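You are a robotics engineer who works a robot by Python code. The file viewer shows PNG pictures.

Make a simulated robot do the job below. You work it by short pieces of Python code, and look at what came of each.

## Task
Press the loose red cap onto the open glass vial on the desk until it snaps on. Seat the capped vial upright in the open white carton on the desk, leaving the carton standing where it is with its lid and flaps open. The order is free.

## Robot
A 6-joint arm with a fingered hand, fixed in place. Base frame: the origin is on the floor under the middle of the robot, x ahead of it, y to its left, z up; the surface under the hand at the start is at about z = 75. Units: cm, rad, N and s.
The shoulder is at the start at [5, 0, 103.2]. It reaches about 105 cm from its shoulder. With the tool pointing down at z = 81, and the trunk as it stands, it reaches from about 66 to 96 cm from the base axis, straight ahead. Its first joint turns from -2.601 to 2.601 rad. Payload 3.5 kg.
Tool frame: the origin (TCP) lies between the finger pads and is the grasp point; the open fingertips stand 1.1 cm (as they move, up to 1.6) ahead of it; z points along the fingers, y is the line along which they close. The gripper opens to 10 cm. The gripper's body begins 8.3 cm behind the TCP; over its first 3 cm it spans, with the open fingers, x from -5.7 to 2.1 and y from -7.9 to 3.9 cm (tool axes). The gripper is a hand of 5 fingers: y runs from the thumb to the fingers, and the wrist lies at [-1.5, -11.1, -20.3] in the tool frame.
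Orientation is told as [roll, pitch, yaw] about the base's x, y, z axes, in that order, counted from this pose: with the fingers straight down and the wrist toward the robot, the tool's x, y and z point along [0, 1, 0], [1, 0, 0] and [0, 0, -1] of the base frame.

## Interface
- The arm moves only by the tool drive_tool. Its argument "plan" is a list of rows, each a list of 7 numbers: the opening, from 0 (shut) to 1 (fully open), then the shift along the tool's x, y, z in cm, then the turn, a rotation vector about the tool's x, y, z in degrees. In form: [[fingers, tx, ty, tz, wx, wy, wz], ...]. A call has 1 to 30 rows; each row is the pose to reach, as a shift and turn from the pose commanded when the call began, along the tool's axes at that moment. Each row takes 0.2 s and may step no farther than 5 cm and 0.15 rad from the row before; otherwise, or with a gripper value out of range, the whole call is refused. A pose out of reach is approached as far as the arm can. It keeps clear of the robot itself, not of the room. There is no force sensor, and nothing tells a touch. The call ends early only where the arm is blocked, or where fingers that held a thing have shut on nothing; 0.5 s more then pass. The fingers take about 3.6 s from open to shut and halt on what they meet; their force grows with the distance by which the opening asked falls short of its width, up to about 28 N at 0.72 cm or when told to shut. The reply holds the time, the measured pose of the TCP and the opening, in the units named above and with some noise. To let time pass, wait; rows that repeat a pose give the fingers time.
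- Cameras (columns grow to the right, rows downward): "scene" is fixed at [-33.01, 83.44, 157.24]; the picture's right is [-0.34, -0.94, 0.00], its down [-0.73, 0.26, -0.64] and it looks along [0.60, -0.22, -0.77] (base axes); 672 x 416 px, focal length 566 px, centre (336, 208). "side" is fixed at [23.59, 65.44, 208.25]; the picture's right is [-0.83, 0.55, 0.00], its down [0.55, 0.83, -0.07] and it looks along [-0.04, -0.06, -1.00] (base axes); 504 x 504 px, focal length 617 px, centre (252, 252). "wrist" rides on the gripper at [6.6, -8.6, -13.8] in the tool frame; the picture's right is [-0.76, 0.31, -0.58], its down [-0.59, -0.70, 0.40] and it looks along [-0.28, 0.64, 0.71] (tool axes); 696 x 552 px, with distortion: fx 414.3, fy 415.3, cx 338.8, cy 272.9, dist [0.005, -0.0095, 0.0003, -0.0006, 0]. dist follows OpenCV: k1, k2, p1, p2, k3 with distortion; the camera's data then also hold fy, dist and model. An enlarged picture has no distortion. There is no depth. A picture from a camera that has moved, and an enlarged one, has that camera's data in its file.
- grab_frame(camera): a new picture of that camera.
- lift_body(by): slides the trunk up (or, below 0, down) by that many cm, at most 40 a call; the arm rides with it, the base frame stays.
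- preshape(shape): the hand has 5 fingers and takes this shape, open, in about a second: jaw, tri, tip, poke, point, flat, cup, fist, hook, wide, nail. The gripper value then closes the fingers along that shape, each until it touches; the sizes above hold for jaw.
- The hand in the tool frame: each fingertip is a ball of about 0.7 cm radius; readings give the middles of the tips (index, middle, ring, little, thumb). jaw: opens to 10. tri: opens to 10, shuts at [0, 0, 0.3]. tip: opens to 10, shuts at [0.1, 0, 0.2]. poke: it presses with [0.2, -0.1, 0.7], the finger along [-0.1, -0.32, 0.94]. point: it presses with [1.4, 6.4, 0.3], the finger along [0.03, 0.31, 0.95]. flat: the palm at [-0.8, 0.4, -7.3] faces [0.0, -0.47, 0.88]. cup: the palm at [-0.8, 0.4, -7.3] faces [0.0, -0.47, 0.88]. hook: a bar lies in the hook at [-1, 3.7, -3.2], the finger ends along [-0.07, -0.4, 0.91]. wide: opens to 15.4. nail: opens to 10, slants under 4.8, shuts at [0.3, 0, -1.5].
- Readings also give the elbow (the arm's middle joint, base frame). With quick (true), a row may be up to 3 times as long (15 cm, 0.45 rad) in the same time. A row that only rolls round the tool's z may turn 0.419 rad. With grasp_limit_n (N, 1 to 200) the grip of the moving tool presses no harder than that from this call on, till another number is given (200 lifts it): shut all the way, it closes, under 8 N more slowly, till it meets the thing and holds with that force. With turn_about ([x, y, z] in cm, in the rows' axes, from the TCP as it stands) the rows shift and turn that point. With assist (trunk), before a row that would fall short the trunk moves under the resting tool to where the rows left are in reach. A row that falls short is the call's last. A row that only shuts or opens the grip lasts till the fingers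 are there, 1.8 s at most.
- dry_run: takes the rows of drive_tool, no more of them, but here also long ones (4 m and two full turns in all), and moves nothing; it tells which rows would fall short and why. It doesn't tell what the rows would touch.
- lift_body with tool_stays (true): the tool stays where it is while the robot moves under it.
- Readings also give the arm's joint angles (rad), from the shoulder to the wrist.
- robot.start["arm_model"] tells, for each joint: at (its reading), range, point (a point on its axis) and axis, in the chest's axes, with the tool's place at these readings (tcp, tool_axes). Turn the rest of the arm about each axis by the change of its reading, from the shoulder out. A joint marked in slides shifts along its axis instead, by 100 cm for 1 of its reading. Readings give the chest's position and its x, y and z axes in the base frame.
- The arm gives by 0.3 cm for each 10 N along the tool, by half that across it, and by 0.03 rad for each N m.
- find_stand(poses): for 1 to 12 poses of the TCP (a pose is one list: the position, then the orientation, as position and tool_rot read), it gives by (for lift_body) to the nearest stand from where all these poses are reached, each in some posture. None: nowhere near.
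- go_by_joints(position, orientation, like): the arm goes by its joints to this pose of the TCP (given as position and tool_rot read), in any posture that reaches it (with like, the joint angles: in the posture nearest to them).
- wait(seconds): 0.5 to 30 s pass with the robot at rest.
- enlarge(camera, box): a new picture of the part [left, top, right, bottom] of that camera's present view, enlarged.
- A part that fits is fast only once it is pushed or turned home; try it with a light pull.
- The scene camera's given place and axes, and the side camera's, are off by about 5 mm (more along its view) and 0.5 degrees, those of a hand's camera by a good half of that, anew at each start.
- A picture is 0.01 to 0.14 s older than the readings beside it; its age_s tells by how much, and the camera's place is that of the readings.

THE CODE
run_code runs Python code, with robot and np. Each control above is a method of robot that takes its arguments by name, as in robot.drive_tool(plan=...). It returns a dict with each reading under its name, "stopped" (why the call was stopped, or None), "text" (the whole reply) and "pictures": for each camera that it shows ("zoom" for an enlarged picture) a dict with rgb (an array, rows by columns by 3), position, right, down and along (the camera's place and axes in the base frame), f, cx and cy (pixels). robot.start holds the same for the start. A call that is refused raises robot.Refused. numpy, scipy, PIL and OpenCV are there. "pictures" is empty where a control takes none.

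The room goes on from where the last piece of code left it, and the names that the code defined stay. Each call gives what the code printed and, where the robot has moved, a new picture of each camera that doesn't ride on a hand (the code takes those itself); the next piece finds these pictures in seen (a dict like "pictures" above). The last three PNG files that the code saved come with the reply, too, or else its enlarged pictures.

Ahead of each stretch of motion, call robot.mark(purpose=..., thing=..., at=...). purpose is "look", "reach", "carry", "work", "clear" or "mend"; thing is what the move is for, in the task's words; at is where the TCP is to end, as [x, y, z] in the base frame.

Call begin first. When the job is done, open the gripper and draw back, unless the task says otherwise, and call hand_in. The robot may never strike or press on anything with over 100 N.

Request:
begin()

```text
The code runs in /workdir/runs/start0.
time: 0.0
position: [0.57, 53.76, 98.98]
tool_rot: [-0.002, 0.001, -0.001]
opening: 9.98
shape: jaw
fingertips: [[0.64, 5.4, 0.04], [-1.1, 5.69, 0.47], [-2.86, 5.64, -0.01], [-4.3, 5.31, -2.15], [0.0, -5.8, 0.36]]
joint angles: [-1.861, 1.862, 0.0, 0.087, -0.679, -1.974, 1.621]
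elbow: [-7.75, 42.88, 116.48]
trunk travel left (down, up): [-52.7, 18.3]
chest position: [-0.14, 0.22, 103.14]
chest axes: [[1.0, 0.0, 0.0009], [0.0, 1.0, -0.0019], [-0.0009, 0.0019, 1.0]]
at 0 s; pictures: scene, side
```

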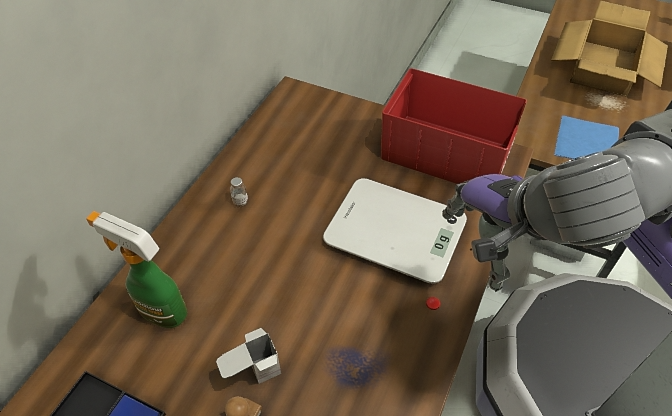

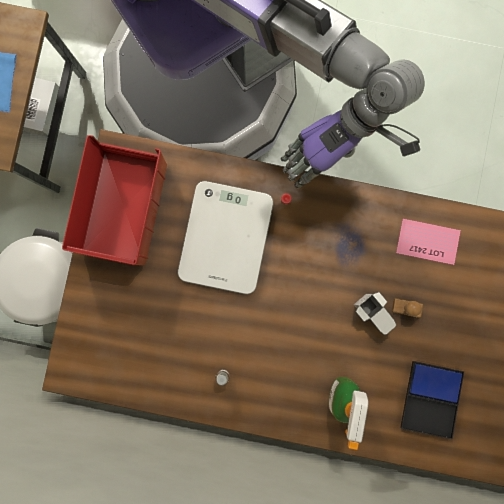

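```python
import json, cv2
from PIL import Image
s=robot.start
for k,v in s.items():
    if k!='pictures': print(k, v)
for k,p in s['pictures'].items():
    print(k,{a:b for a,b in p.items() if a!='rgb'})
def zoom(cam,box,name=None):
    r=robot.enlarge(camera=cam,box=box)
    p=r['pictures']['zoom']
    if name: Image.fromarray(p['rgb']).save(name)
    return p
zs_v=zoom('scene',[200,160,280,225],'zs_v.png')
zs_c=zoom('scene',[400,275,470,335],'zs_c.png')
zs_b=zoom('scene',[205,315,295,395],'zs_b.png')
print({a:b for a,b in zs_v.items() if a!='rgb'}, zs_v['rgb'].shape)
```

```text
stopped None
text time: 0.0
position: [0.57, 53.76, 98.98]
tool_rot: [-0.002, 0.001, -0.001]
opening: 9.98
shape: jaw
fingertips: [[0.64, 5.4, 0.04], [-1.1, 5.69, 0.47], [-2.86, 5.64, -0.01], [-4.3, 5.31, -2.15], [0.0, -5.8, 0.36]]
joint angles: [-1.861, 1.862, 0.0, 0.087, -0.679, -1.974, 1.621]
elbow: [-7.75, 42.88, 116.48]
trunk travel left (down, up): [-52.7, 18.3]
chest position: [-0.14, 0.22, 103.14]
chest axes: [[1.0, 0.0, 0.0009], [0.0, 1.0, -0.0019], [-0.0009, 0.0019, 1.0]]
time 0.0
position [0.57, 53.76, 98.98]
tool_rot [-0.002, 0.001, -0.001]
opening 9.98
shape jaw
fingertips [[0.64, 5.4, 0.04], [-1.1, 5.69, 0.47], [-2.86, 5.64, -0.01], [-4.3, 5.31, -2.15], [0.0, -5.8, 0.36]]
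joint angles [-1.861, 1.862, 0.0, 0.087, -0.679, -1.974, 1.621]
elbow [-7.75, 42.88, 116.48]
trunk travel left (down, up) [-52.7, 18.3]
chest position [-0.14, 0.22, 103.14]
chest axes [[1.0, 0.0, 0.0009], [0.0, 1.0, -0.0019], [-0.0009, 0.0019, 1.0]]
arm_model {'at': [-1.86, 1.86192, 0.0, 0.08674, -0.67823, -1.97467, 1.62071], 'range': [[-2.56563, 2.56563], [0.66323, 2.40855], [0.0, 0.0], [0.0, 0.33161], [-2.86234, 2.86234], [-2.00713, 2.00713], [-3.00197, 3.00197]], 'point': [[5.08, -0.17, -12.97], [5.09, -0.2, 0.03], [-4.74, 32.83, 10.43], [-7.65, 42.63, 13.52], [-7.65, 42.63, 13.52], [-10.38, 51.81, 16.41], [-6.47, 51.82, 11.22]], 'axis': [[-0.0009, 0.0019, -1.0], [0.9584, 0.2853, -0.0003], [0.0, 0.0, 0.0], [-0.273, 0.9175, 0.2891], [-0.273, 0.9175, 0.2891], [0.7982, 0.0483, 0.6004], [0.601, 0.0023, -0.7992]], 'slides': [False, False, False, True, False, False, False], 'tcp': [0.72, 53.36, -3.89], 'tool_axes': [[-0.0001, 1.0, 0.0028], [1.0, 0.0001, -0.001], [-0.001, 0.0028, -1.0]]}
scene {'position': array([-33.01,  83.44, 157.24]), 'right': array([-0.3407, -0.9402,  0.    ]), 'down': array([-0.7257,  0.263 , -0.6358]), 'along': array([ 0.5978, -0.2166, -0.7718]), 'f': 566.5, 'cx': 336.0, 'cy': 208.0, 'age_s': 0.077}
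wrist {'position': array([ -8.26,  60.34, 112.8 ]), 'right': array([ 0.3078, -0.7562,  0.5774]), 'down': array([-0.7021, -0.5901, -0.3987]), 'along': array([ 0.6422, -0.2826, -0.7126]), 'f': 414.3, 'cx': 338.8, 'cy': 272.9, 'fy': 415.3, 'dist': array([ 0.005 , -0.0095,  0.0003, -0.0006,  0.    ]), 'model': 'radial', 'age_s': 0.041}
side {'position': array([ 23.59,  65.44, 208.25]), 'right': array([-0.8332,  0.5529,  0.    ]), 'down': array([ 0.5517,  0.8314, -0.0672]), 'along': array([-0.0372, -0.056 , -0.9977]), 'f': 617.2, 'cx': 252.0, 'cy': 252.0, 'age_s': 0.096}
{'position': array([-33.01,  83.44, 157.24]), 'right': array([-0.3407, -0.9402,  0.    ]), 'down': array([-0.7257,  0.263 , -0.6358]), 'along': array([ 0.5978, -0.2166, -0.7718]), 'f': 3625.3, 'cx': 950.4, 'cy': 307.2, 'age_s': 0.077} (416, 672, 3)
at 0 s; pictures: zs_v.png, zs_c.png, zs_b.png
```

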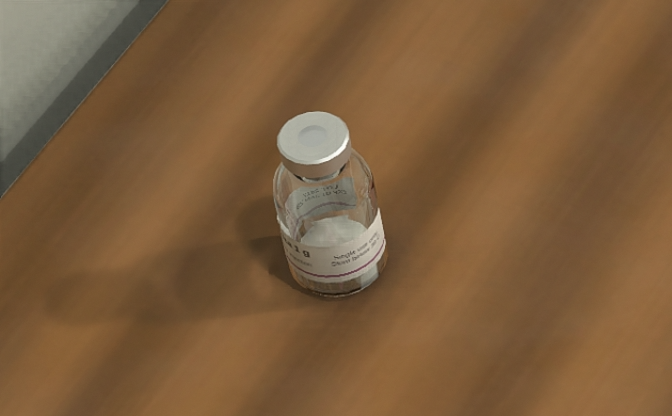

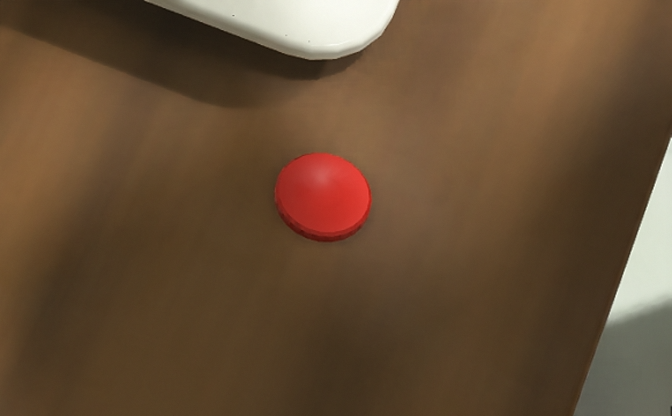

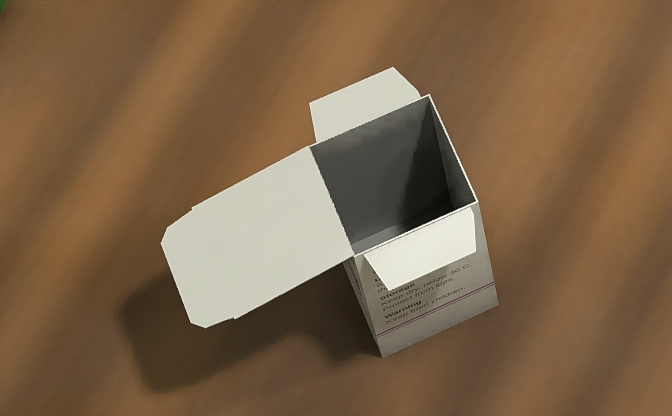

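```python
zt_v=zoom('side',[192,348,252,408],'zt_v.png')
zt_c=zoom('side',[256,169,316,229],'zt_c.png')
zt_b=zoom('side',[340,275,420,355],'zt_b.png')
for p in (zt_v,zt_c,zt_b,zs_c,zs_b): print({a:b for a,b in p.items() if a in('f','cx','cy')}, p['rgb'].shape)
```

```text
{'f': 5184.7, 'cx': 504.0, 'cy': -806.4} (504, 504, 3)
{'f': 5184.7, 'cx': -33.6, 'cy': 697.2} (504, 504, 3)
{'f': 3888.5, 'cx': -554.4, 'cy': -144.9} (504, 504, 3)
{'f': 3927.4, 'cx': -350.4, 'cy': -464.5} (416, 672, 3)
{'f': 2945.6, 'cx': 783.2, 'cy': -556.4} (416, 672, 3)
at 0 s; pictures: zt_v.png, zt_c.png, zt_b.png
```

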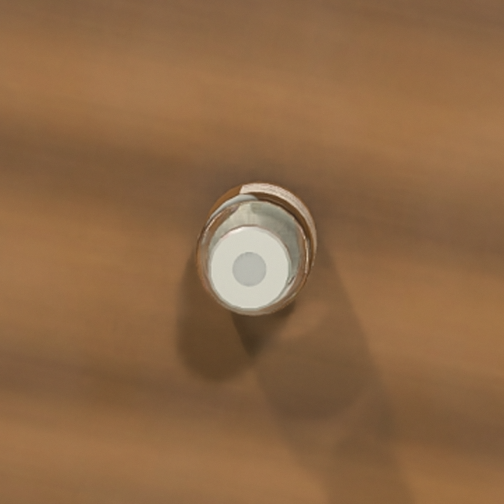

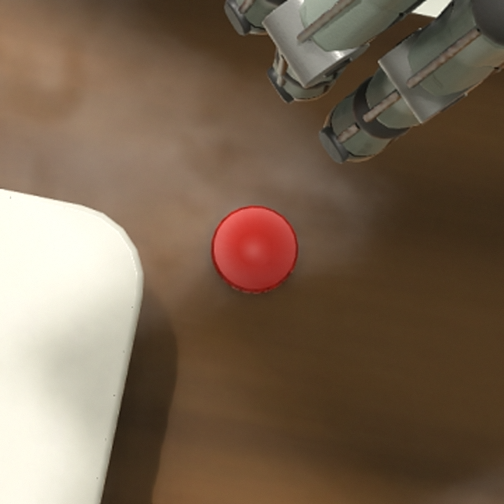

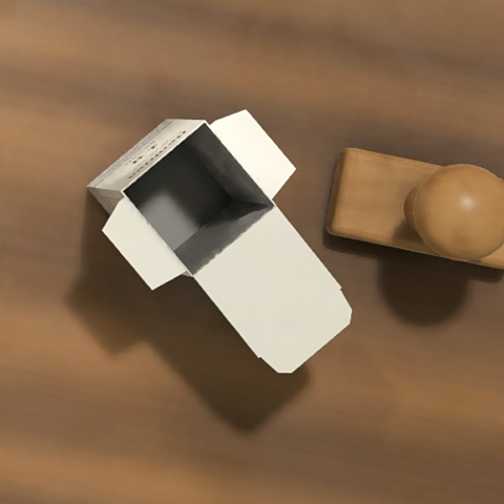

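```python
w0=robot.grab_frame(camera='wrist')['pictures']['wrist']
Image.fromarray(w0['rgb']).save('w0.png')
zt_h=zoom('side',[265,90,385,210],'zt_h.png')
zs_h=zoom('scene',[420,160,580,300],'zs_h.png')
```

```text
at 0 s; pictures: w0.png, zt_h.png, zs_h.png
```

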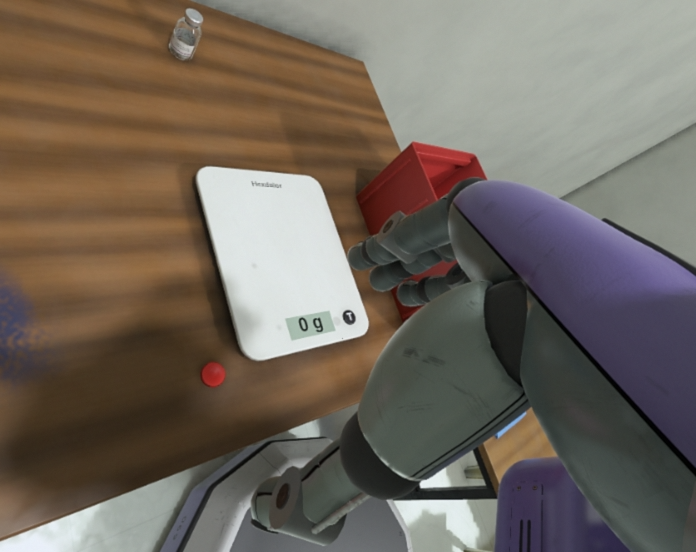

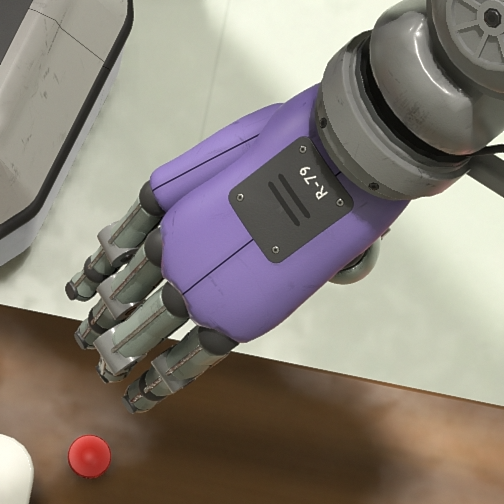

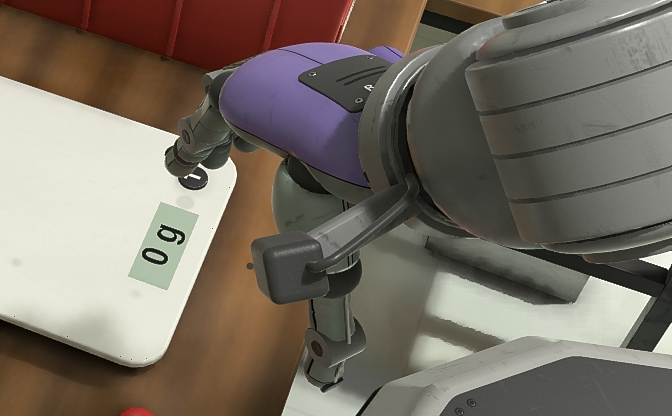

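```python
zw_v=zoom('wrist',[140,0,240,80],'zw_v.png')
zw_c=zoom('wrist',[173,343,253,406],'zw_c.png')
for p in (zw_v,zw_c): print({a:b for a,b in p.items() if a!='rgb'}, p['rgb'].shape)
def ray(p,u,v):
    if 'dist' in p and p.get('dist') is not None:
        K=np.array([[p['f'],0,p['cx']],[0,p['fy'],p['cy']],[0,0,1]])
        x,y=cv2.undistortPoints(np.array([[[u,v]]],float),K,np.array(p['dist']))[0,0]
    else:
        x=(u-p['cx'])/p['f']; y=(v-p['cy'])/p.get('fy',p['f'])
    d=p['right']*x+p['down']*y+p['along']
    return np.array(p['position'],float), d/np.linalg.norm(d)
def onz(p,u,v,z):
    o,d=ray(p,u,v); return o+d*(z-o[2])/d[2]
def tri(*obs):
    A=np.zeros((3,3));b=np.zeros(3);rs=[]
    for p,u,v in obs:
        o,d=ray(p,u,v);M=np.eye(3)-np.outer(d,d);A+=M;b+=M@o;rs.append((o,M))
    X=np.linalg.solve(A,b)
    return X,[round(float(np.linalg.norm(M@(X-o))),2) for o,M in rs]
def proj(p,X):
    d=np.array(X,float)-p['position']
    z=d@p['along']
    return np.stack([p['cx']+p['f']*(d@p['right'])/z,p['cy']+p.get('fy',p['f'])*(d@p['down'])/z],-1)
np.set_printoptions(precision=3,suppress=True)
print('vial top',tri((zs_v,313,137),(zt_v,249,269)))
print('cap',tri((zs_c,323,193),(zt_c,255,248)))
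for a,b in [((430,95),(122,192)),((478,202),(205,121)),((354,256),(274,206)),((310,146),(192,276))]:
    print('box',tri((zs_b,*a),(zt_b,*b)))
```

```text
{'position': array([ -8.26,  60.34, 112.8 ]), 'right': array([ 0.3078, -0.7562,  0.5774]), 'down': array([-0.7021, -0.5901, -0.3987]), 'along': array([ 0.6422, -0.2826, -0.7126]), 'f': 2837.6, 'cx': 1366.4, 'cy': 1866.1, 'age_s': 0.041} (549, 696, 3)
{'position': array([ -8.26,  60.34, 112.8 ]), 'right': array([ 0.3078, -0.7562,  0.5774]), 'down': array([-0.7021, -0.5901, -0.3987]), 'along': array([ 0.6422, -0.2826, -0.7126]), 'f': 3611.4, 'cx': 1442.7, 'cy': -607.8, 'age_s': 0.041} (549, 696, 3)
vial top (array([38.536, 76.785, 80.479]), [0.07, 0.07])
cap (array([ 5.967, 52.366, 75.36 ]), [0.05, 0.05])
box (array([ 6.638, 79.627, 81.574]), [0.02, 0.02])
box (array([ 3.094, 79.237, 81.532]), [0.04, 0.04])
box (array([ 2.77 , 82.8  , 81.433]), [0.08, 0.08])
box (array([ 6.276, 83.156, 81.554]), [0.05, 0.05])
at 0 s; pictures: zw_v.png, zw_c.png
```

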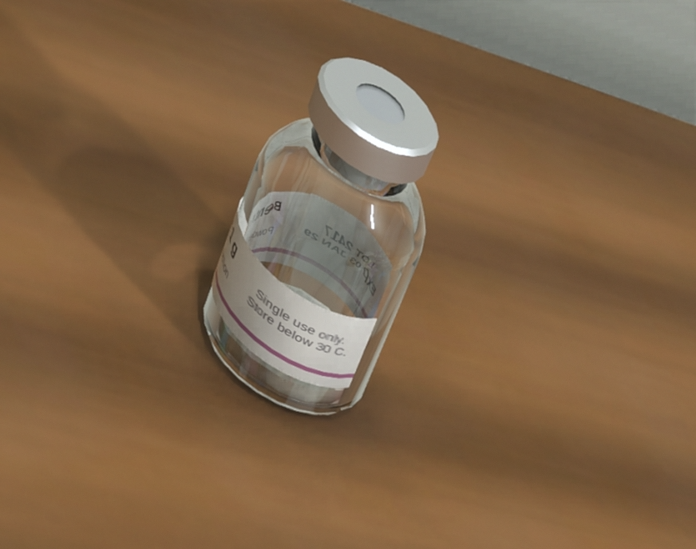

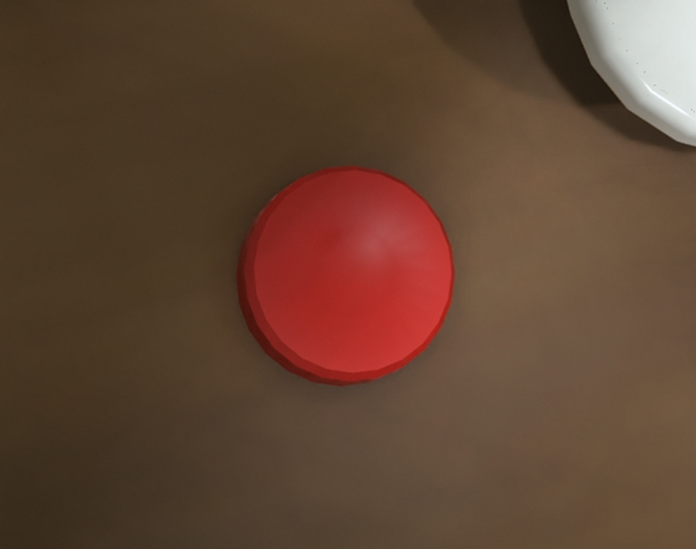

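```python
from scipy.optimize import least_squares
from scipy.spatial.transform import Rotation as Ro
import pickle
R0=np.array([[0,1,0],[1,0,0],[0,0,-1.]]).T
def Rtool(rpy): return Ro.from_euler('xyz',rpy).as_matrix()@R0
def mosaic(cam,box,k=3):
    # undistorted, k-times enlarged virtual picture of a box, from tiles
    W,H={'wrist':(696,552),'scene':(672,416),'side':(504,504)}[cam]
    base=robot.grab_frame(camera=cam); bp=base['pictures'][cam]
    l,t,r,b=box; tw,th=W/k,H/k
    out={kk:bp[kk] for kk in('position','right','down','along')}
    out.update(f=bp['f']*k,cx=(bp['cx']-l)*k,cy=(bp['cy']-t)*k)
    ow,oh=int((r-l)*k),int((b-t)*k)
    acc=np.zeros((oh,ow,3));wt=np.zeros((oh,ow))
    nx=max(1,int(np.ceil((r-l-tw)/(tw*.9)))+1);ny=max(1,int(np.ceil((b-t-th)/(th*.9)))+1)
    for x0 in np.linspace(l,max(l,r-tw),nx):
        for y0 in np.linspace(t,max(t,b-th),ny):
            p=zoom(cam,[int(x0),int(y0),int(min(W,x0+tw)),int(min(H,y0+th))])
            sc=out['f']/p['f']
            M=np.array([[sc,0,out['cx']-.5-sc*(p['cx']-.5)],[0,sc,out['cy']-.5-sc*(p['cy']-.5)]])
            m=np.zeros(p['rgb'].shape[:2],np.float32);m[3:-3,3:-3]=1
            m=cv2.distanceTransform(m.astype(np.uint8),cv2.DIST_L2,3)
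            mw=cv2.warpAffine(m,M,(ow,oh))
            acc+=cv2.warpAffine(p['rgb'].astype(np.float32),M,(ow,oh),flags=cv2.INTER_CUBIC)*mw[...,None];wt+=mw
    out['rgb']=np.clip(acc/np.maximum(wt,1e-6)[...,None],0,255).astype(np.uint8)
    out['read']={k_:base.get(k_) for k_ in('position','tool_rot','joint angles','fingertips','opening','chest position','chest axes')}
    return out
import time
t=time.time()
mw0=mosaic('wrist',[0,0,480,460],3);Image.fromarray(mw0['rgb']).save('mw0.png')
print(time.time()-t, mw0['read'])
ms=mosaic('scene',[60,60,530,416],3);Image.fromarray(ms['rgb']).save('ms.png')
mt=mosaic('side',[40,130,470,460],3);Image.fromarray(mt['rgb']).save('mt.png')
print(time.time()-t)
```

```text
6.4681172370910645 {'position': None, 'tool_rot': None, 'joint angles': None, 'fingertips': None, 'opening': None, 'chest position': None, 'chest axes': None}
15.03107500076294
at 0 s; pictures: mw0.png, ms.png, mt.png
```

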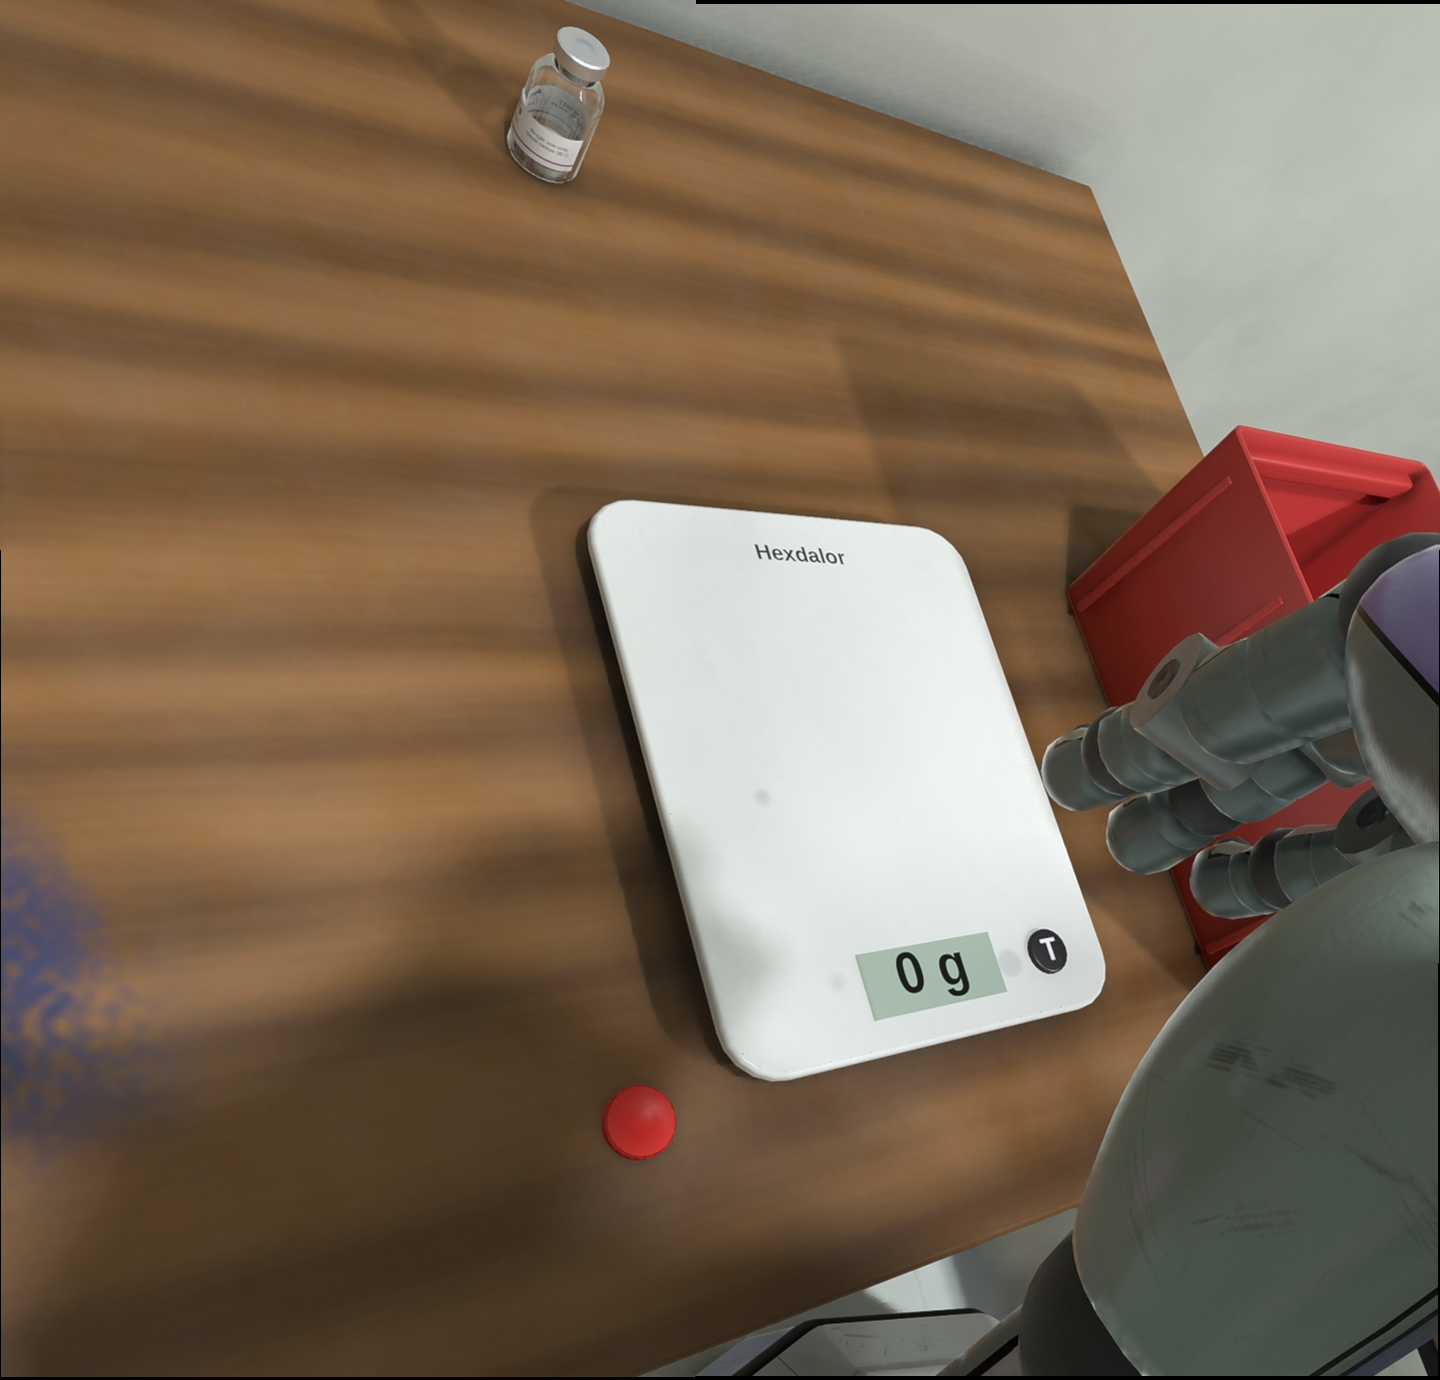

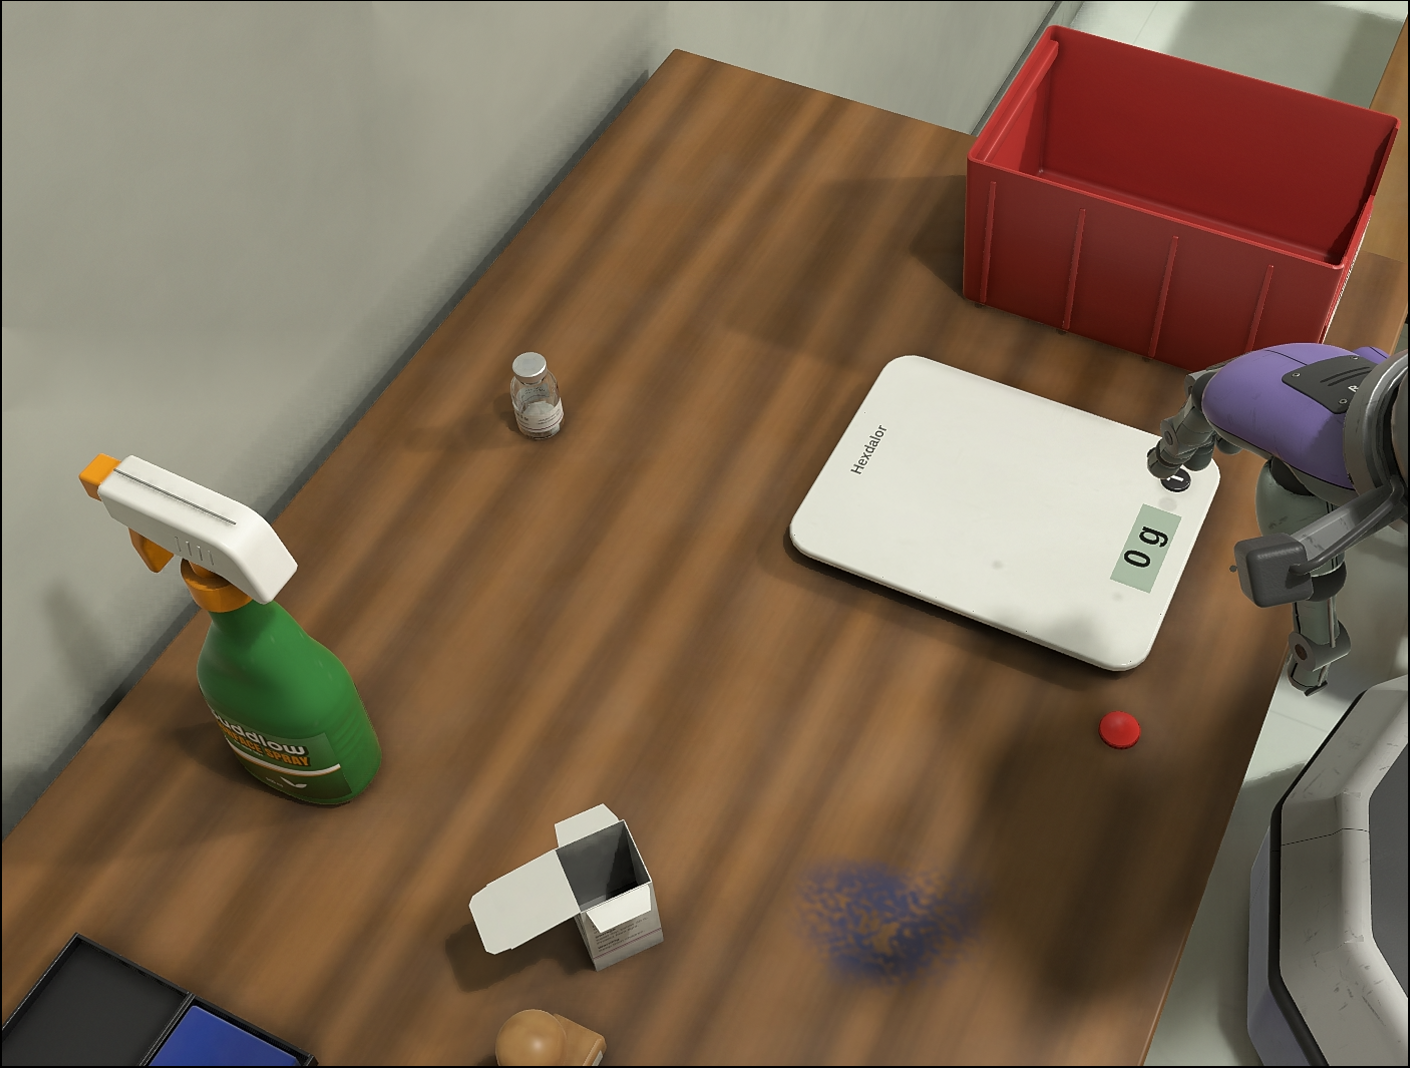

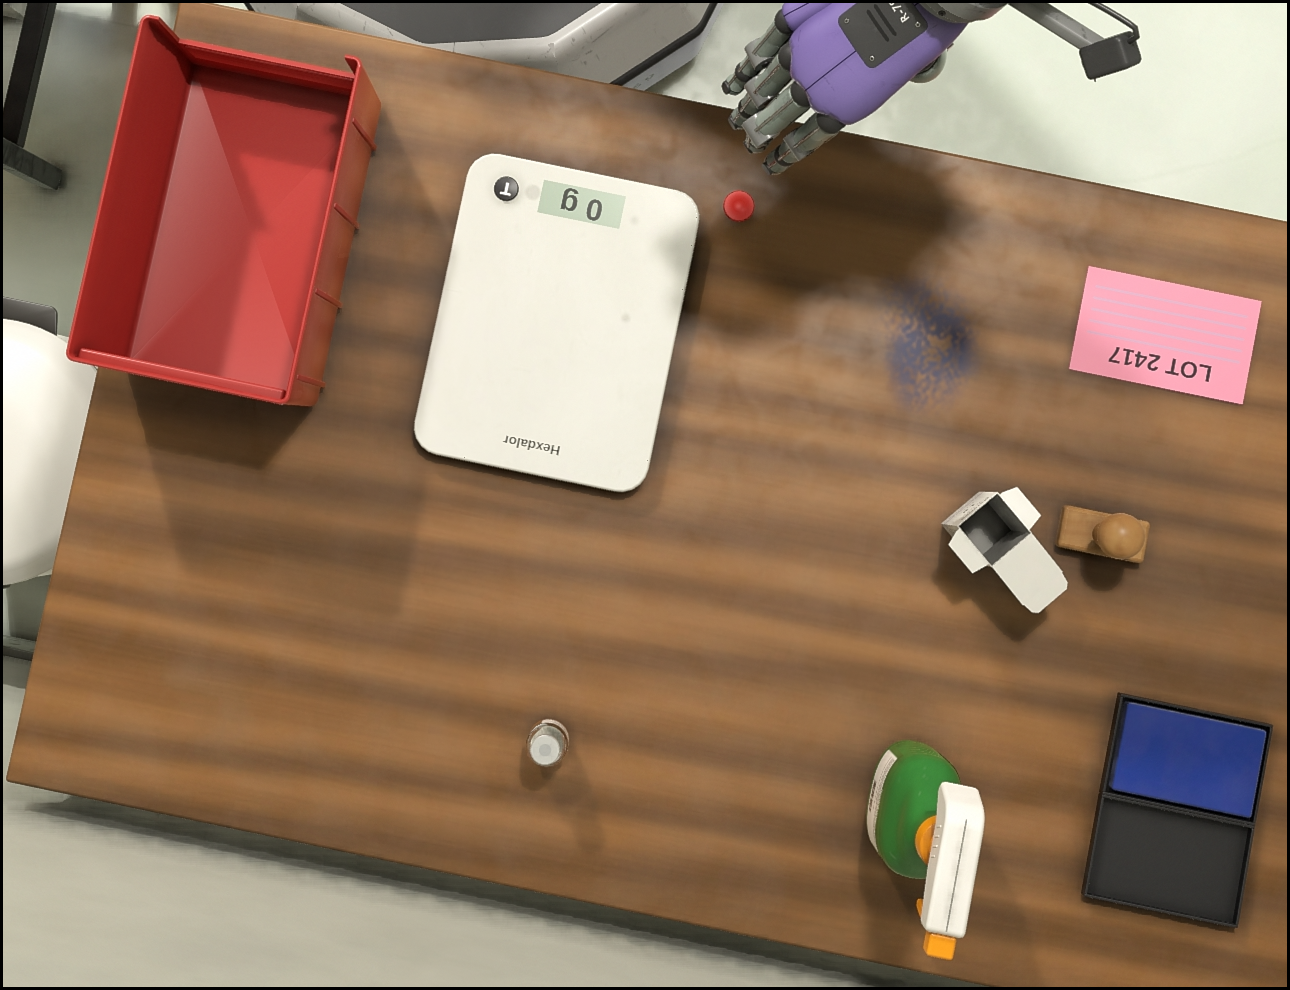

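```python
print('vial top',tri((zs_v,313,137),(zt_v,249,269),(zw_v,380,104)))
print('cap',tri((zs_c,323,193),(zt_c,255,248),(zw_c,353,271)))
for a,b,c in [((1110,579),(619,228),(856,954)),((1149,592),(625,196),(875,1020)),((1181,515),(544,180),(1007,991)),((1144,504),(538,211),(988,932)),((997,565),(626,318),(762,797)),((677,49),(7,780),(1091,187))]:
    print(tri((ms,*a),(mt,*b)),tri((ms,*a),(mt,*b),(mw0,*c)))
print('carton bottom',tri((zs_b,498,306),(zt_b,168,119)))
robot.mark(purpose='reach',thing='red cap',at=[6.0,52.4,76.5])
r=robot.preshape(shape='nail');print(r['text'])
mw1=mosaic('wrist',[150,150,600,552],2);Image.fromarray(mw1['rgb']).save('mw1.png')
zt_h=zoom('side',[265,90,385,210],'zt_h.png')
zs_h=zoom('scene',[420,160,580,300],'zs_h.png')
```

```text
vial top (array([38.422, 76.855, 80.744]), [0.08, 0.18, 0.16])
cap (array([ 5.995, 52.544, 75.5  ]), [0.2, 0.12, 0.3])
(array([14.227, 49.131, 76.944]), [0.04, 0.04]) (array([14.251, 49.32 , 77.09 ]), [0.2, 0.14, 0.32])
(array([12.604, 47.463, 77.023]), [0.03, 0.03]) (array([12.633, 47.625, 77.033]), [0.19, 0.13, 0.31])
(array([16.793, 43.311, 77.221]), [0.05, 0.05]) (array([16.834, 43.431, 77.1  ]), [0.21, 0.09, 0.3])
(array([18.373, 44.914, 77.062]), [0.05, 0.05]) (array([18.407, 45.085, 77.114]), [0.21, 0.11, 0.32])
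(array([17.383, 54.798, 76.871]), [0.02, 0.02]) (array([17.362, 54.969, 77.041]), [0.16, 0.14, 0.27])
(array([72.233, 57.798, 74.813]), [0.01, 0.01]) (array([72.024, 57.94 , 75.184]), [0.18, 0.13, 0.21])
carton bottom (array([ 3.011, 79.219, 74.729]), [0.04, 0.04])
time: 0.9
position: [0.54, 53.73, 98.99]
tool_rot: [-0.002, -0.001, -0.001]
opening: 9.95
shape: nail
fingertips: [[0.11, 5.54, 0.02], [-0.86, -1.12, -2.99], [-2.37, -1.58, -3.5], [-3.49, -1.4, -4.12], [0.0, -5.8, 0.36]]
joint angles: [-1.861, 1.862, 0.0, 0.087, -0.679, -1.976, 1.621]
elbow: [-7.75, 42.88, 116.48]
trunk travel left (down, up): [-52.7, 18.3]
chest position: [-0.14, 0.22, 103.14]
chest axes: [[1.0, 0.0, 0.0009], [0.0, 1.0, -0.0019], [-0.0009, 0.0019, 1.0]]
at 1 s; pictures: scene, side, mw1.png, zt_h.png, zs_h.png
```

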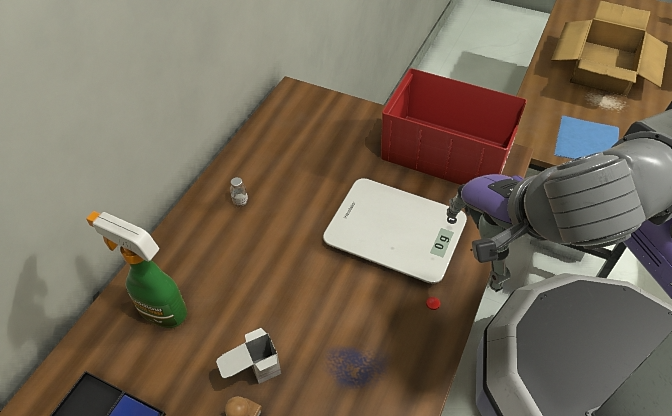

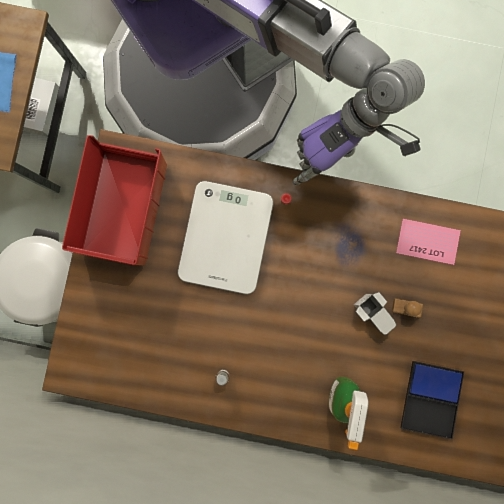

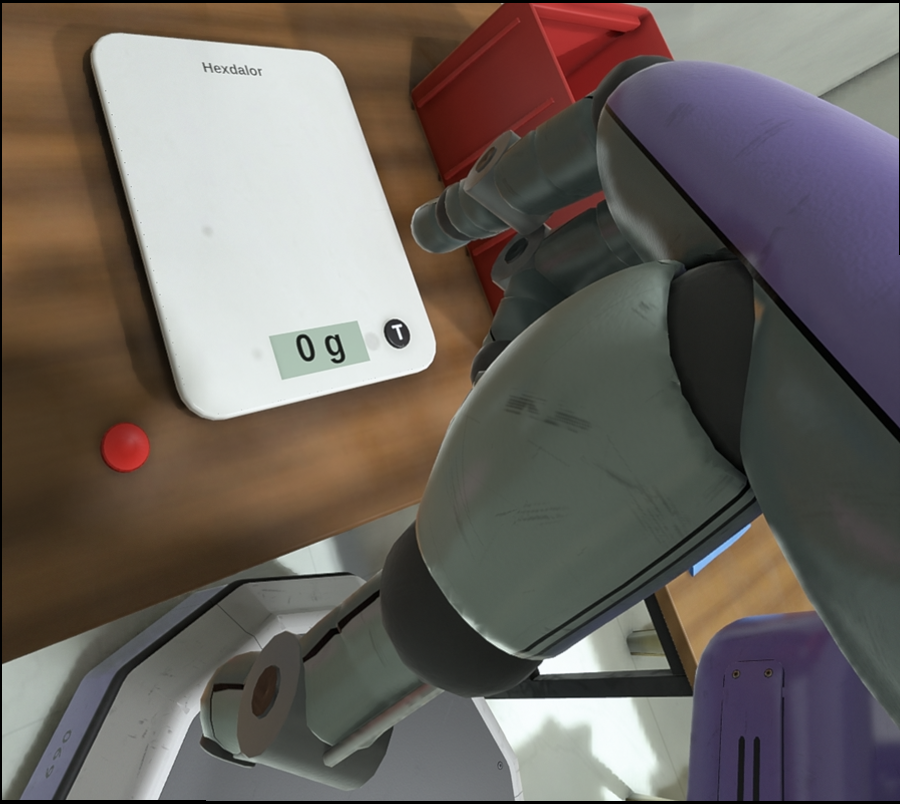

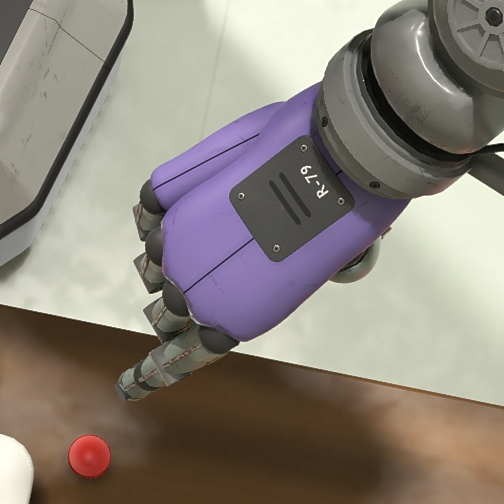

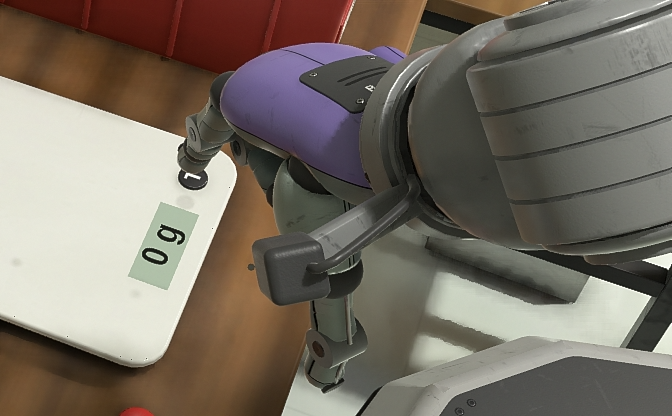

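```python
last=r
def T(r): return np.array(r['position'],float),Rtool(r['tool_rot'])
def totool(X,r): p,R=T(r); return R.T@(np.array(X)-p)
def tobase(x,r): p,R=T(r); return p+R@np.array(x)
def ontool(p,u,v,ax,val,r):
    o,d=ray(p,u,v);P,R=T(r);o=R.T@(o-P);d=R.T@d
    return o+d*(val-o[ax])/d[ax]
X,e=tri((mw1,517,250),(zt_h,172,333));print('mid PIP',totool(X,r),e)
X,e=tri((mw1,517,250),(zs_h,245,146));print('mid PIP',totool(X,r),e)
X,e=tri((mw1,487,160),(zs_h,197,130));print('idx PIP',totool(X,r),e)
X,e=tri((mw1,266,692),(zs_h,318,349));print('thumb IP',totool(X,r),e)
for t_ in r['fingertips']: print(t_,proj(mw1,tobase(t_,r)),proj(zt_h,tobase(t_,r)),proj(zs_h,tobase(t_,r)))
for uv in [(160,318),(150,272),(146,220)]: print(ontool(zt_h,*uv,2,-2.5,r))
# scale outline near the cap
outl=np.array([onz(zt_c,u,v,76.9)[:2] for u,v in [(0,190),(75,203),(110,218),(135,250),(143,280),(125,390),(105,500)]])
print(outl-[5.97,52.37])
a=zoom('scene',[435,190,505,240],'a.png');b=zoom('wrist',[340,230,440,350],'b.png');c=zoom('scene',[470,250,530,300],'c.png')
```

```text
mid PIP [-0.926  3.344 -2.901] [0.19, 0.19]
mid PIP [-1.079  3.281 -3.06 ] [0.39, 0.39]
idx PIP [ 0.71   4.236 -3.689] [0.34, 0.34]
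thumb IP [ 0.495 -6.25  -2.143] [0.25, 0.25]
[0.11, 5.54, 0.02] [429.84  215.786] [137.437 399.228] [175.596 162.657]
[-0.86, -1.12, -2.99] [474.935 430.063] [263.239 279.592] [282.354 229.985]
[-2.37, -1.58, -3.5] [550.268 490.61 ] [253.595 240.74 ] [323.372 220.882]
[-3.49, -1.4, -4.12] [622.271 507.184] [236.58  217.173] [348.761 200.804]
[0.0, -5.8, 0.36] [241.232 686.38 ] [355.272 253.842] [304.225 372.337]
[-1.951  3.255 -2.5  ]
[-3.794  2.523 -2.5  ]
[-5.714  1.438 -2.5  ]
[[ 4.822 -4.655]
 [ 3.41  -3.316]
 [ 2.879 -2.5  ]
 [ 2.805 -1.461]
 [ 3.063 -0.705]
 [ 5.013  1.392]
 [ 7.     3.456]]
at 1 s; pictures: a.png, b.png, c.png
```

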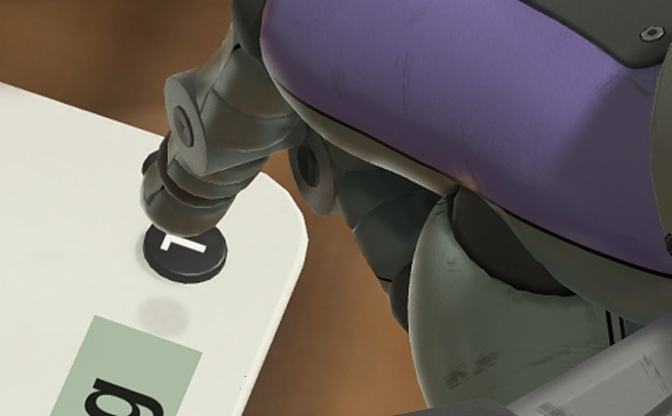

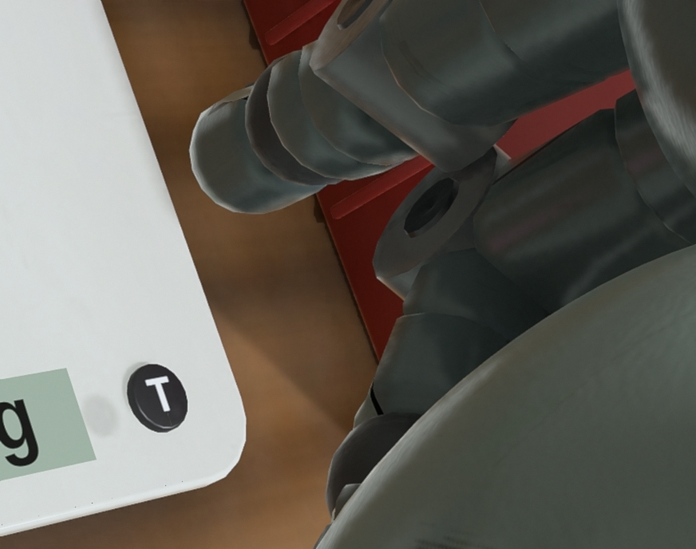

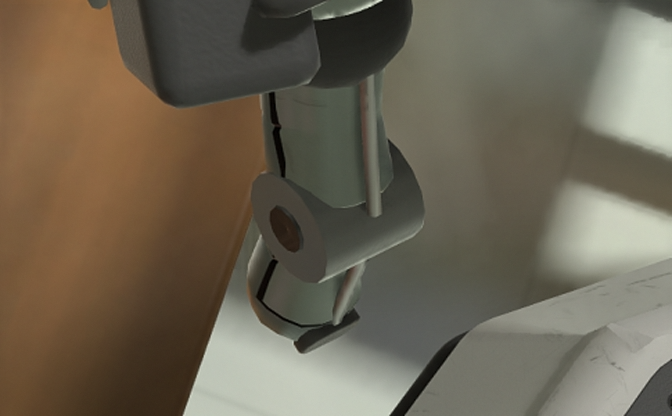

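```python
for yw in (60,70,80,90):
    y=np.radians(yw)
    q=robot.find_stand(poses=[[6,52.5,74.8,0,0,y],[6,52.5,79,0,0,y],[38.5,76.8,80,0,0,np.radians(95)],[4.7,81.2,82,0,0,np.radians(51)],[4.7,81.2,92,0,0,np.radians(51)]])
    print(yw,q['text'])
    q=robot.find_stand(poses=[[6,52.5,74.8,0,0,y],[6,52.5,76,0,0,y]])
    print(yw,q['text'])
am=s['arm_model']
def wristdist(p,yw,sh=121.4):
    w=np.array(p)+Rtool([0,0,np.radians(yw)])@np.array([-1.55,-11.1,-20.3]);return np.linalg.norm(w-[4.95,0,sh])
for yw in (50,60,70,80,90): print(yw,[round(wristdist([6,52.5,z],yw),1) for z in (75,77,79,82,85)])
print(np.linalg.norm(np.array(am['point'][5])-am['point'][1])-8.674)
```

```text
60 by: None
60 by: -40.0
70 by: None
70 by: -40.0
80 by: None
80 by: -40.0
90 by: None
90 by: -40.0
50 [np.float64(50.5), np.float64(49.5), np.float64(48.6), np.float64(47.3), np.float64(46.2)]
60 [np.float64(49.6), np.float64(48.6), np.float64(47.7), np.float64(46.3), np.float64(45.2)]
70 [np.float64(49.1), np.float64(48.0), np.float64(47.1), np.float64(45.7), np.float64(44.6)]
80 [np.float64(48.9), np.float64(47.8), np.float64(46.8), np.float64(45.5), np.float64(44.3)]
90 [np.float64(49.0), np.float64(48.0), np.float64(47.0), np.float64(45.7), np.float64(44.5)]
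48.00637932124308
at 1 s; pictures: scene, side
```

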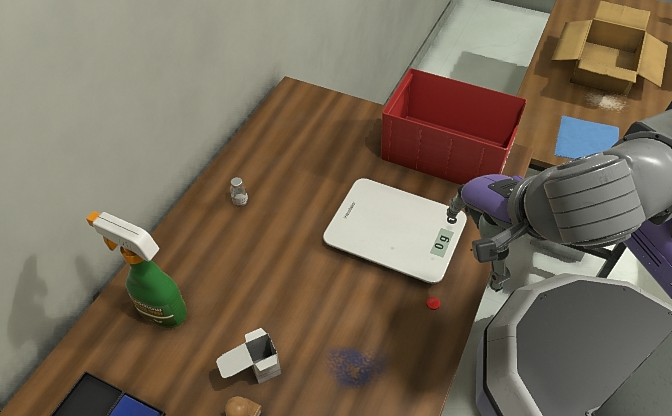

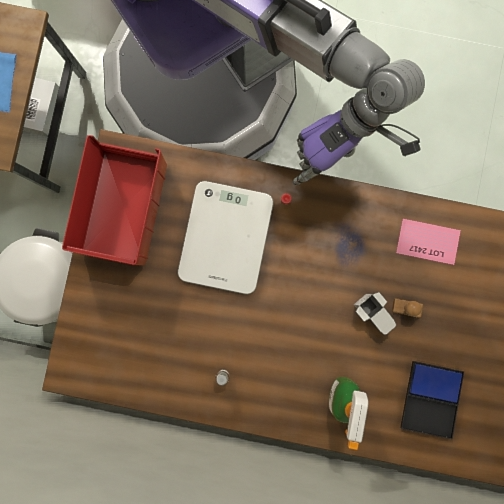

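```python
for yw in (-70,-55,30,45,100,105,110,115,120):
    y=np.radians(yw)
    q=robot.find_stand(poses=[[6,52.6,74.5,0,0,y],[6,52.6,76.5,0,0,y]])
    print(yw,q['text'],[round(float(wristdist([6,52.6,z],yw)),1) for z in (74.5,76.5,79,82,85)])
from matplotlib.path import Path
```

```text
-70 by: 10.0 [68.1, 67.3, 66.4, 65.5, 64.7]
-55 by: 10.0 [66.7, 65.9, 65.0, 64.1, 63.2]
30 by: 10.0 [53.5, 52.5, 51.4, 50.1, 49.1]
45 by: -30.0 [51.4, 50.4, 49.3, 48.0, 46.9]
100 by: -40.0 [49.9, 48.8, 47.6, 46.3, 45.1]
105 by: -40.0 [50.2, 49.2, 48.0, 46.7, 45.6]
110 by: -30.0 [50.7, 49.7, 48.5, 47.2, 46.1]
115 by: -30.0 [51.2, 50.2, 49.0, 47.8, 46.6]
120 by: -30.0 [51.8, 50.8, 49.7, 48.4, 47.3]
Traceback (most recent call last):
  File "code9", line 6, in <module>
    from matplotlib.path import Path
ModuleNotFoundError: No module named 'matplotlib'
at 1 s; pictures: scene, side
```

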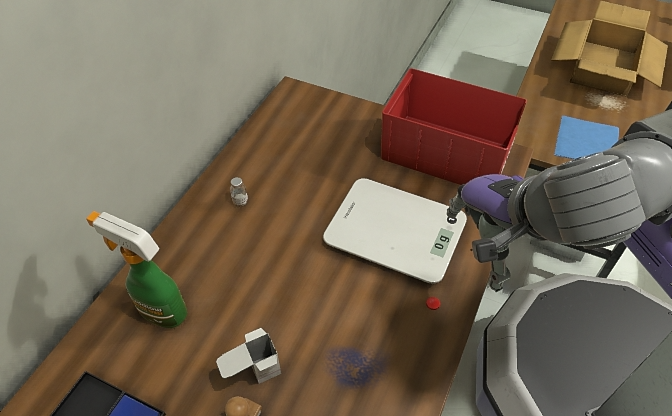

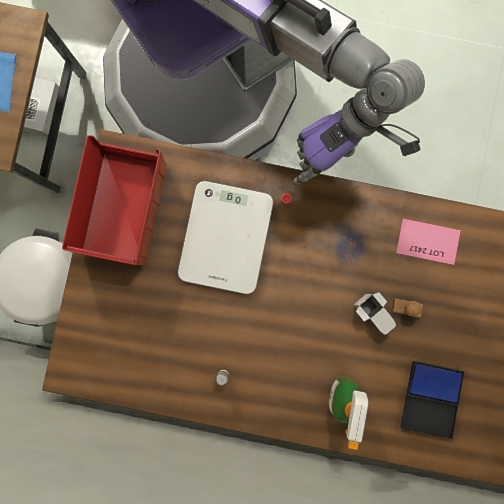

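```python
poly=np.vstack([[12,-11.5],outl-[5.97,52.37],[15,11.8],[25,0]]).astype(np.float32)
parts={'mPIP':([-1.7,3.3,-3.0],1.0),'rPIP':([-3.5,2.6,-3.3],1.0),'lPIP':([-5,1.8,-4.3],.9),'mDIP':([-1.2,.4,-2.6],.8),'rDIP':([-2.8,-.1,-3.1],.8),'lDIP':([-4,0,-3.9],.75),'rT':([-2.37,-1.58,-3.5],.7),'mT':([-.86,-1.12,-3],.7),'thIP':([0,-3.9,-2.8],1.15),'thT':([0,-2.4,-1.0],.9),'iT':([0.1,2.3,-1.0],.8),'iDIP':([0,3.3,-2.1],.85)}
for yw in range(-80,131,10):
    R=Rtool([0,0,np.radians(yw)]);cl={}
    for k,(x,rad) in parts.items():
        X=R@np.array(x)+[0,0,-0.3]
        dh=max(0,-cv2.pointPolygonTest(poly.reshape(-1,1,2),(float(X[0]),float(X[1])),True));dv=max(0,X[2]-2.1)
        cl[k]=np.hypot(dh,dv)-rad
    print(yw,[(k,round(float(cl[k]),2)) for k in sorted(cl,key=cl.get)[:3]])
```

```text
-80 [('iT', 1.56), ('iDIP', 1.58), ('mPIP', 3.16)]
-70 [('iDIP', 1.0), ('iT', 1.17), ('mPIP', 2.6)]
-60 [('iDIP', 0.43), ('iT', 0.8), ('mPIP', 2.02)]
-50 [('iDIP', -0.09), ('iT', 0.46), ('mPIP', 1.42)]
-40 [('iDIP', -0.53), ('iT', 0.18), ('mPIP', 0.82)]
-30 [('iDIP', -0.85), ('iT', 0.05), ('mPIP', 0.23)]
-20 [('iDIP', -0.85), ('mPIP', -0.26), ('iT', 0.02)]
-10 [('iDIP', -0.85), ('mPIP', -0.4), ('iT', 0.08)]
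0 [('iDIP', -0.54), ('mPIP', -0.4), ('rPIP', 0.19)]
10 [('mPIP', -0.4), ('iDIP', -0.12), ('rPIP', -0.1)]
20 [('mPIP', -0.4), ('rPIP', -0.1), ('iDIP', 0.37)]
30 [('mPIP', -0.39), ('rPIP', -0.1), ('iDIP', 0.9)]
40 [('mPIP', -0.13), ('rPIP', -0.1), ('rDIP', 0.53)]
50 [('rPIP', -0.1), ('rDIP', 0.23), ('mPIP', 0.34)]
60 [('rPIP', -0.1), ('rDIP', 0.02), ('lDIP', 0.75)]
70 [('rDIP', -0.03), ('rPIP', 0.04), ('lDIP', 0.75)]
80 [('rDIP', -0.02), ('rPIP', 0.5), ('rT', 0.65)]
90 [('rDIP', 0.13), ('rT', 0.49), ('lDIP', 0.75)]
100 [('rDIP', 0.38), ('rT', 0.44), ('lDIP', 0.78)]
110 [('rT', 0.44), ('rDIP', 0.73), ('thIP', 0.82)]
120 [('thIP', 0.17), ('rT', 0.52), ('thT', 0.74)]
130 [('thIP', -0.45), ('thT', 0.39), ('rT', 0.7)]
at 1 s; pictures: none, as the robot has not moved
```

```python
log=[]
def mkrows(poses,grips):
    P,R=cmd;rows=[]
    for (p,Rm),g in zip(poses,grips):
        rows.append([float(g)]+[float(v) for v in R.T@(p-P)]+[float(v) for v in np.degrees(Ro.from_matrix(R.T@Rm).as_rotvec())])
    return rows
def ease(n): 
    t=np.arange(1,n+1)/n; return 0.5-0.5*np.cos(np.pi*t)
def line(p1,R1,n,frm=None,e=None):
    P,R=frm or cmd; rv=Ro.from_matrix(R.T@R1).as_rotvec()
    return [(P+(np.array(p1)-P)*a,R@Ro.from_rotvec(rv*a).as_matrix()) for a in (ease(n) if e is None else e)]
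def drive(poses,grips,**kw):
    global cmd,last
    if np.isscalar(grips): grips=[grips]*len(poses)
    r=robot.drive_tool(plan=mkrows(poses,grips),**kw)
    cmd=(poses[-1][0].copy(),poses[-1][1].copy());last=r;log.append((cmd,{k:v for k,v in r.items() if k!='pictures'}))
    print(r['text']);print('stopped',r['stopped'],'| cmd',cmd[0],Ro.from_matrix(cmd[1]@R0.T).as_euler('xyz'))
    return r
def Ry(deg): return Rtool([0,0,np.radians(deg)])
robot.mark(purpose='reach',thing='red cap',at=[6.0,52.55,79.0])
r=robot.lift_body(by=13,tool_stays=True);print(r['text']);last=r
cmd=(np.mean([s['position'],r['position']],0),Ry(0))
ps=line([6.0,52.55,79.0],Ry(-72),15)
q=robot.dry_run(plan=mkrows(ps,np.linspace(.95,.33,15)));print(q['text'])
```

```text
time: 3.6
position: [0.55, 53.69, 98.91]
tool_rot: [-0.002, -0.001, -0.001]
opening: 9.95
shape: nail
fingertips: [[0.11, 5.54, 0.02], [-0.72, -1.16, -3.11], [-2.45, -1.61, -4.07], [-3.47, -1.58, -4.82], [0.0, -5.8, 0.36]]
joint angles: [-1.861, 1.625, 0.0, 0.065, -0.632, -1.787, 1.772]
elbow: [-7.54, 42.52, 118.91]
trunk travel left (down, up): [-65.7, 5.3]
chest position: [-0.06, 0.26, 116.32]
chest axes: [[1.0, 0.0, 0.0009], [0.0, 1.0, -0.0019], [-0.0009, 0.0019, 1.0]]
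every row is in reach
fingertips at the last pose, as now bent (base frame): [[7.9, 47.3, 79.1], [4.9, 53.4, 82.3], [3.3, 53.3, 83.2], [2.3, 52.9, 83.9], [4.3, 58.0, 78.8]]
at 4 s; pictures: scene, side
```

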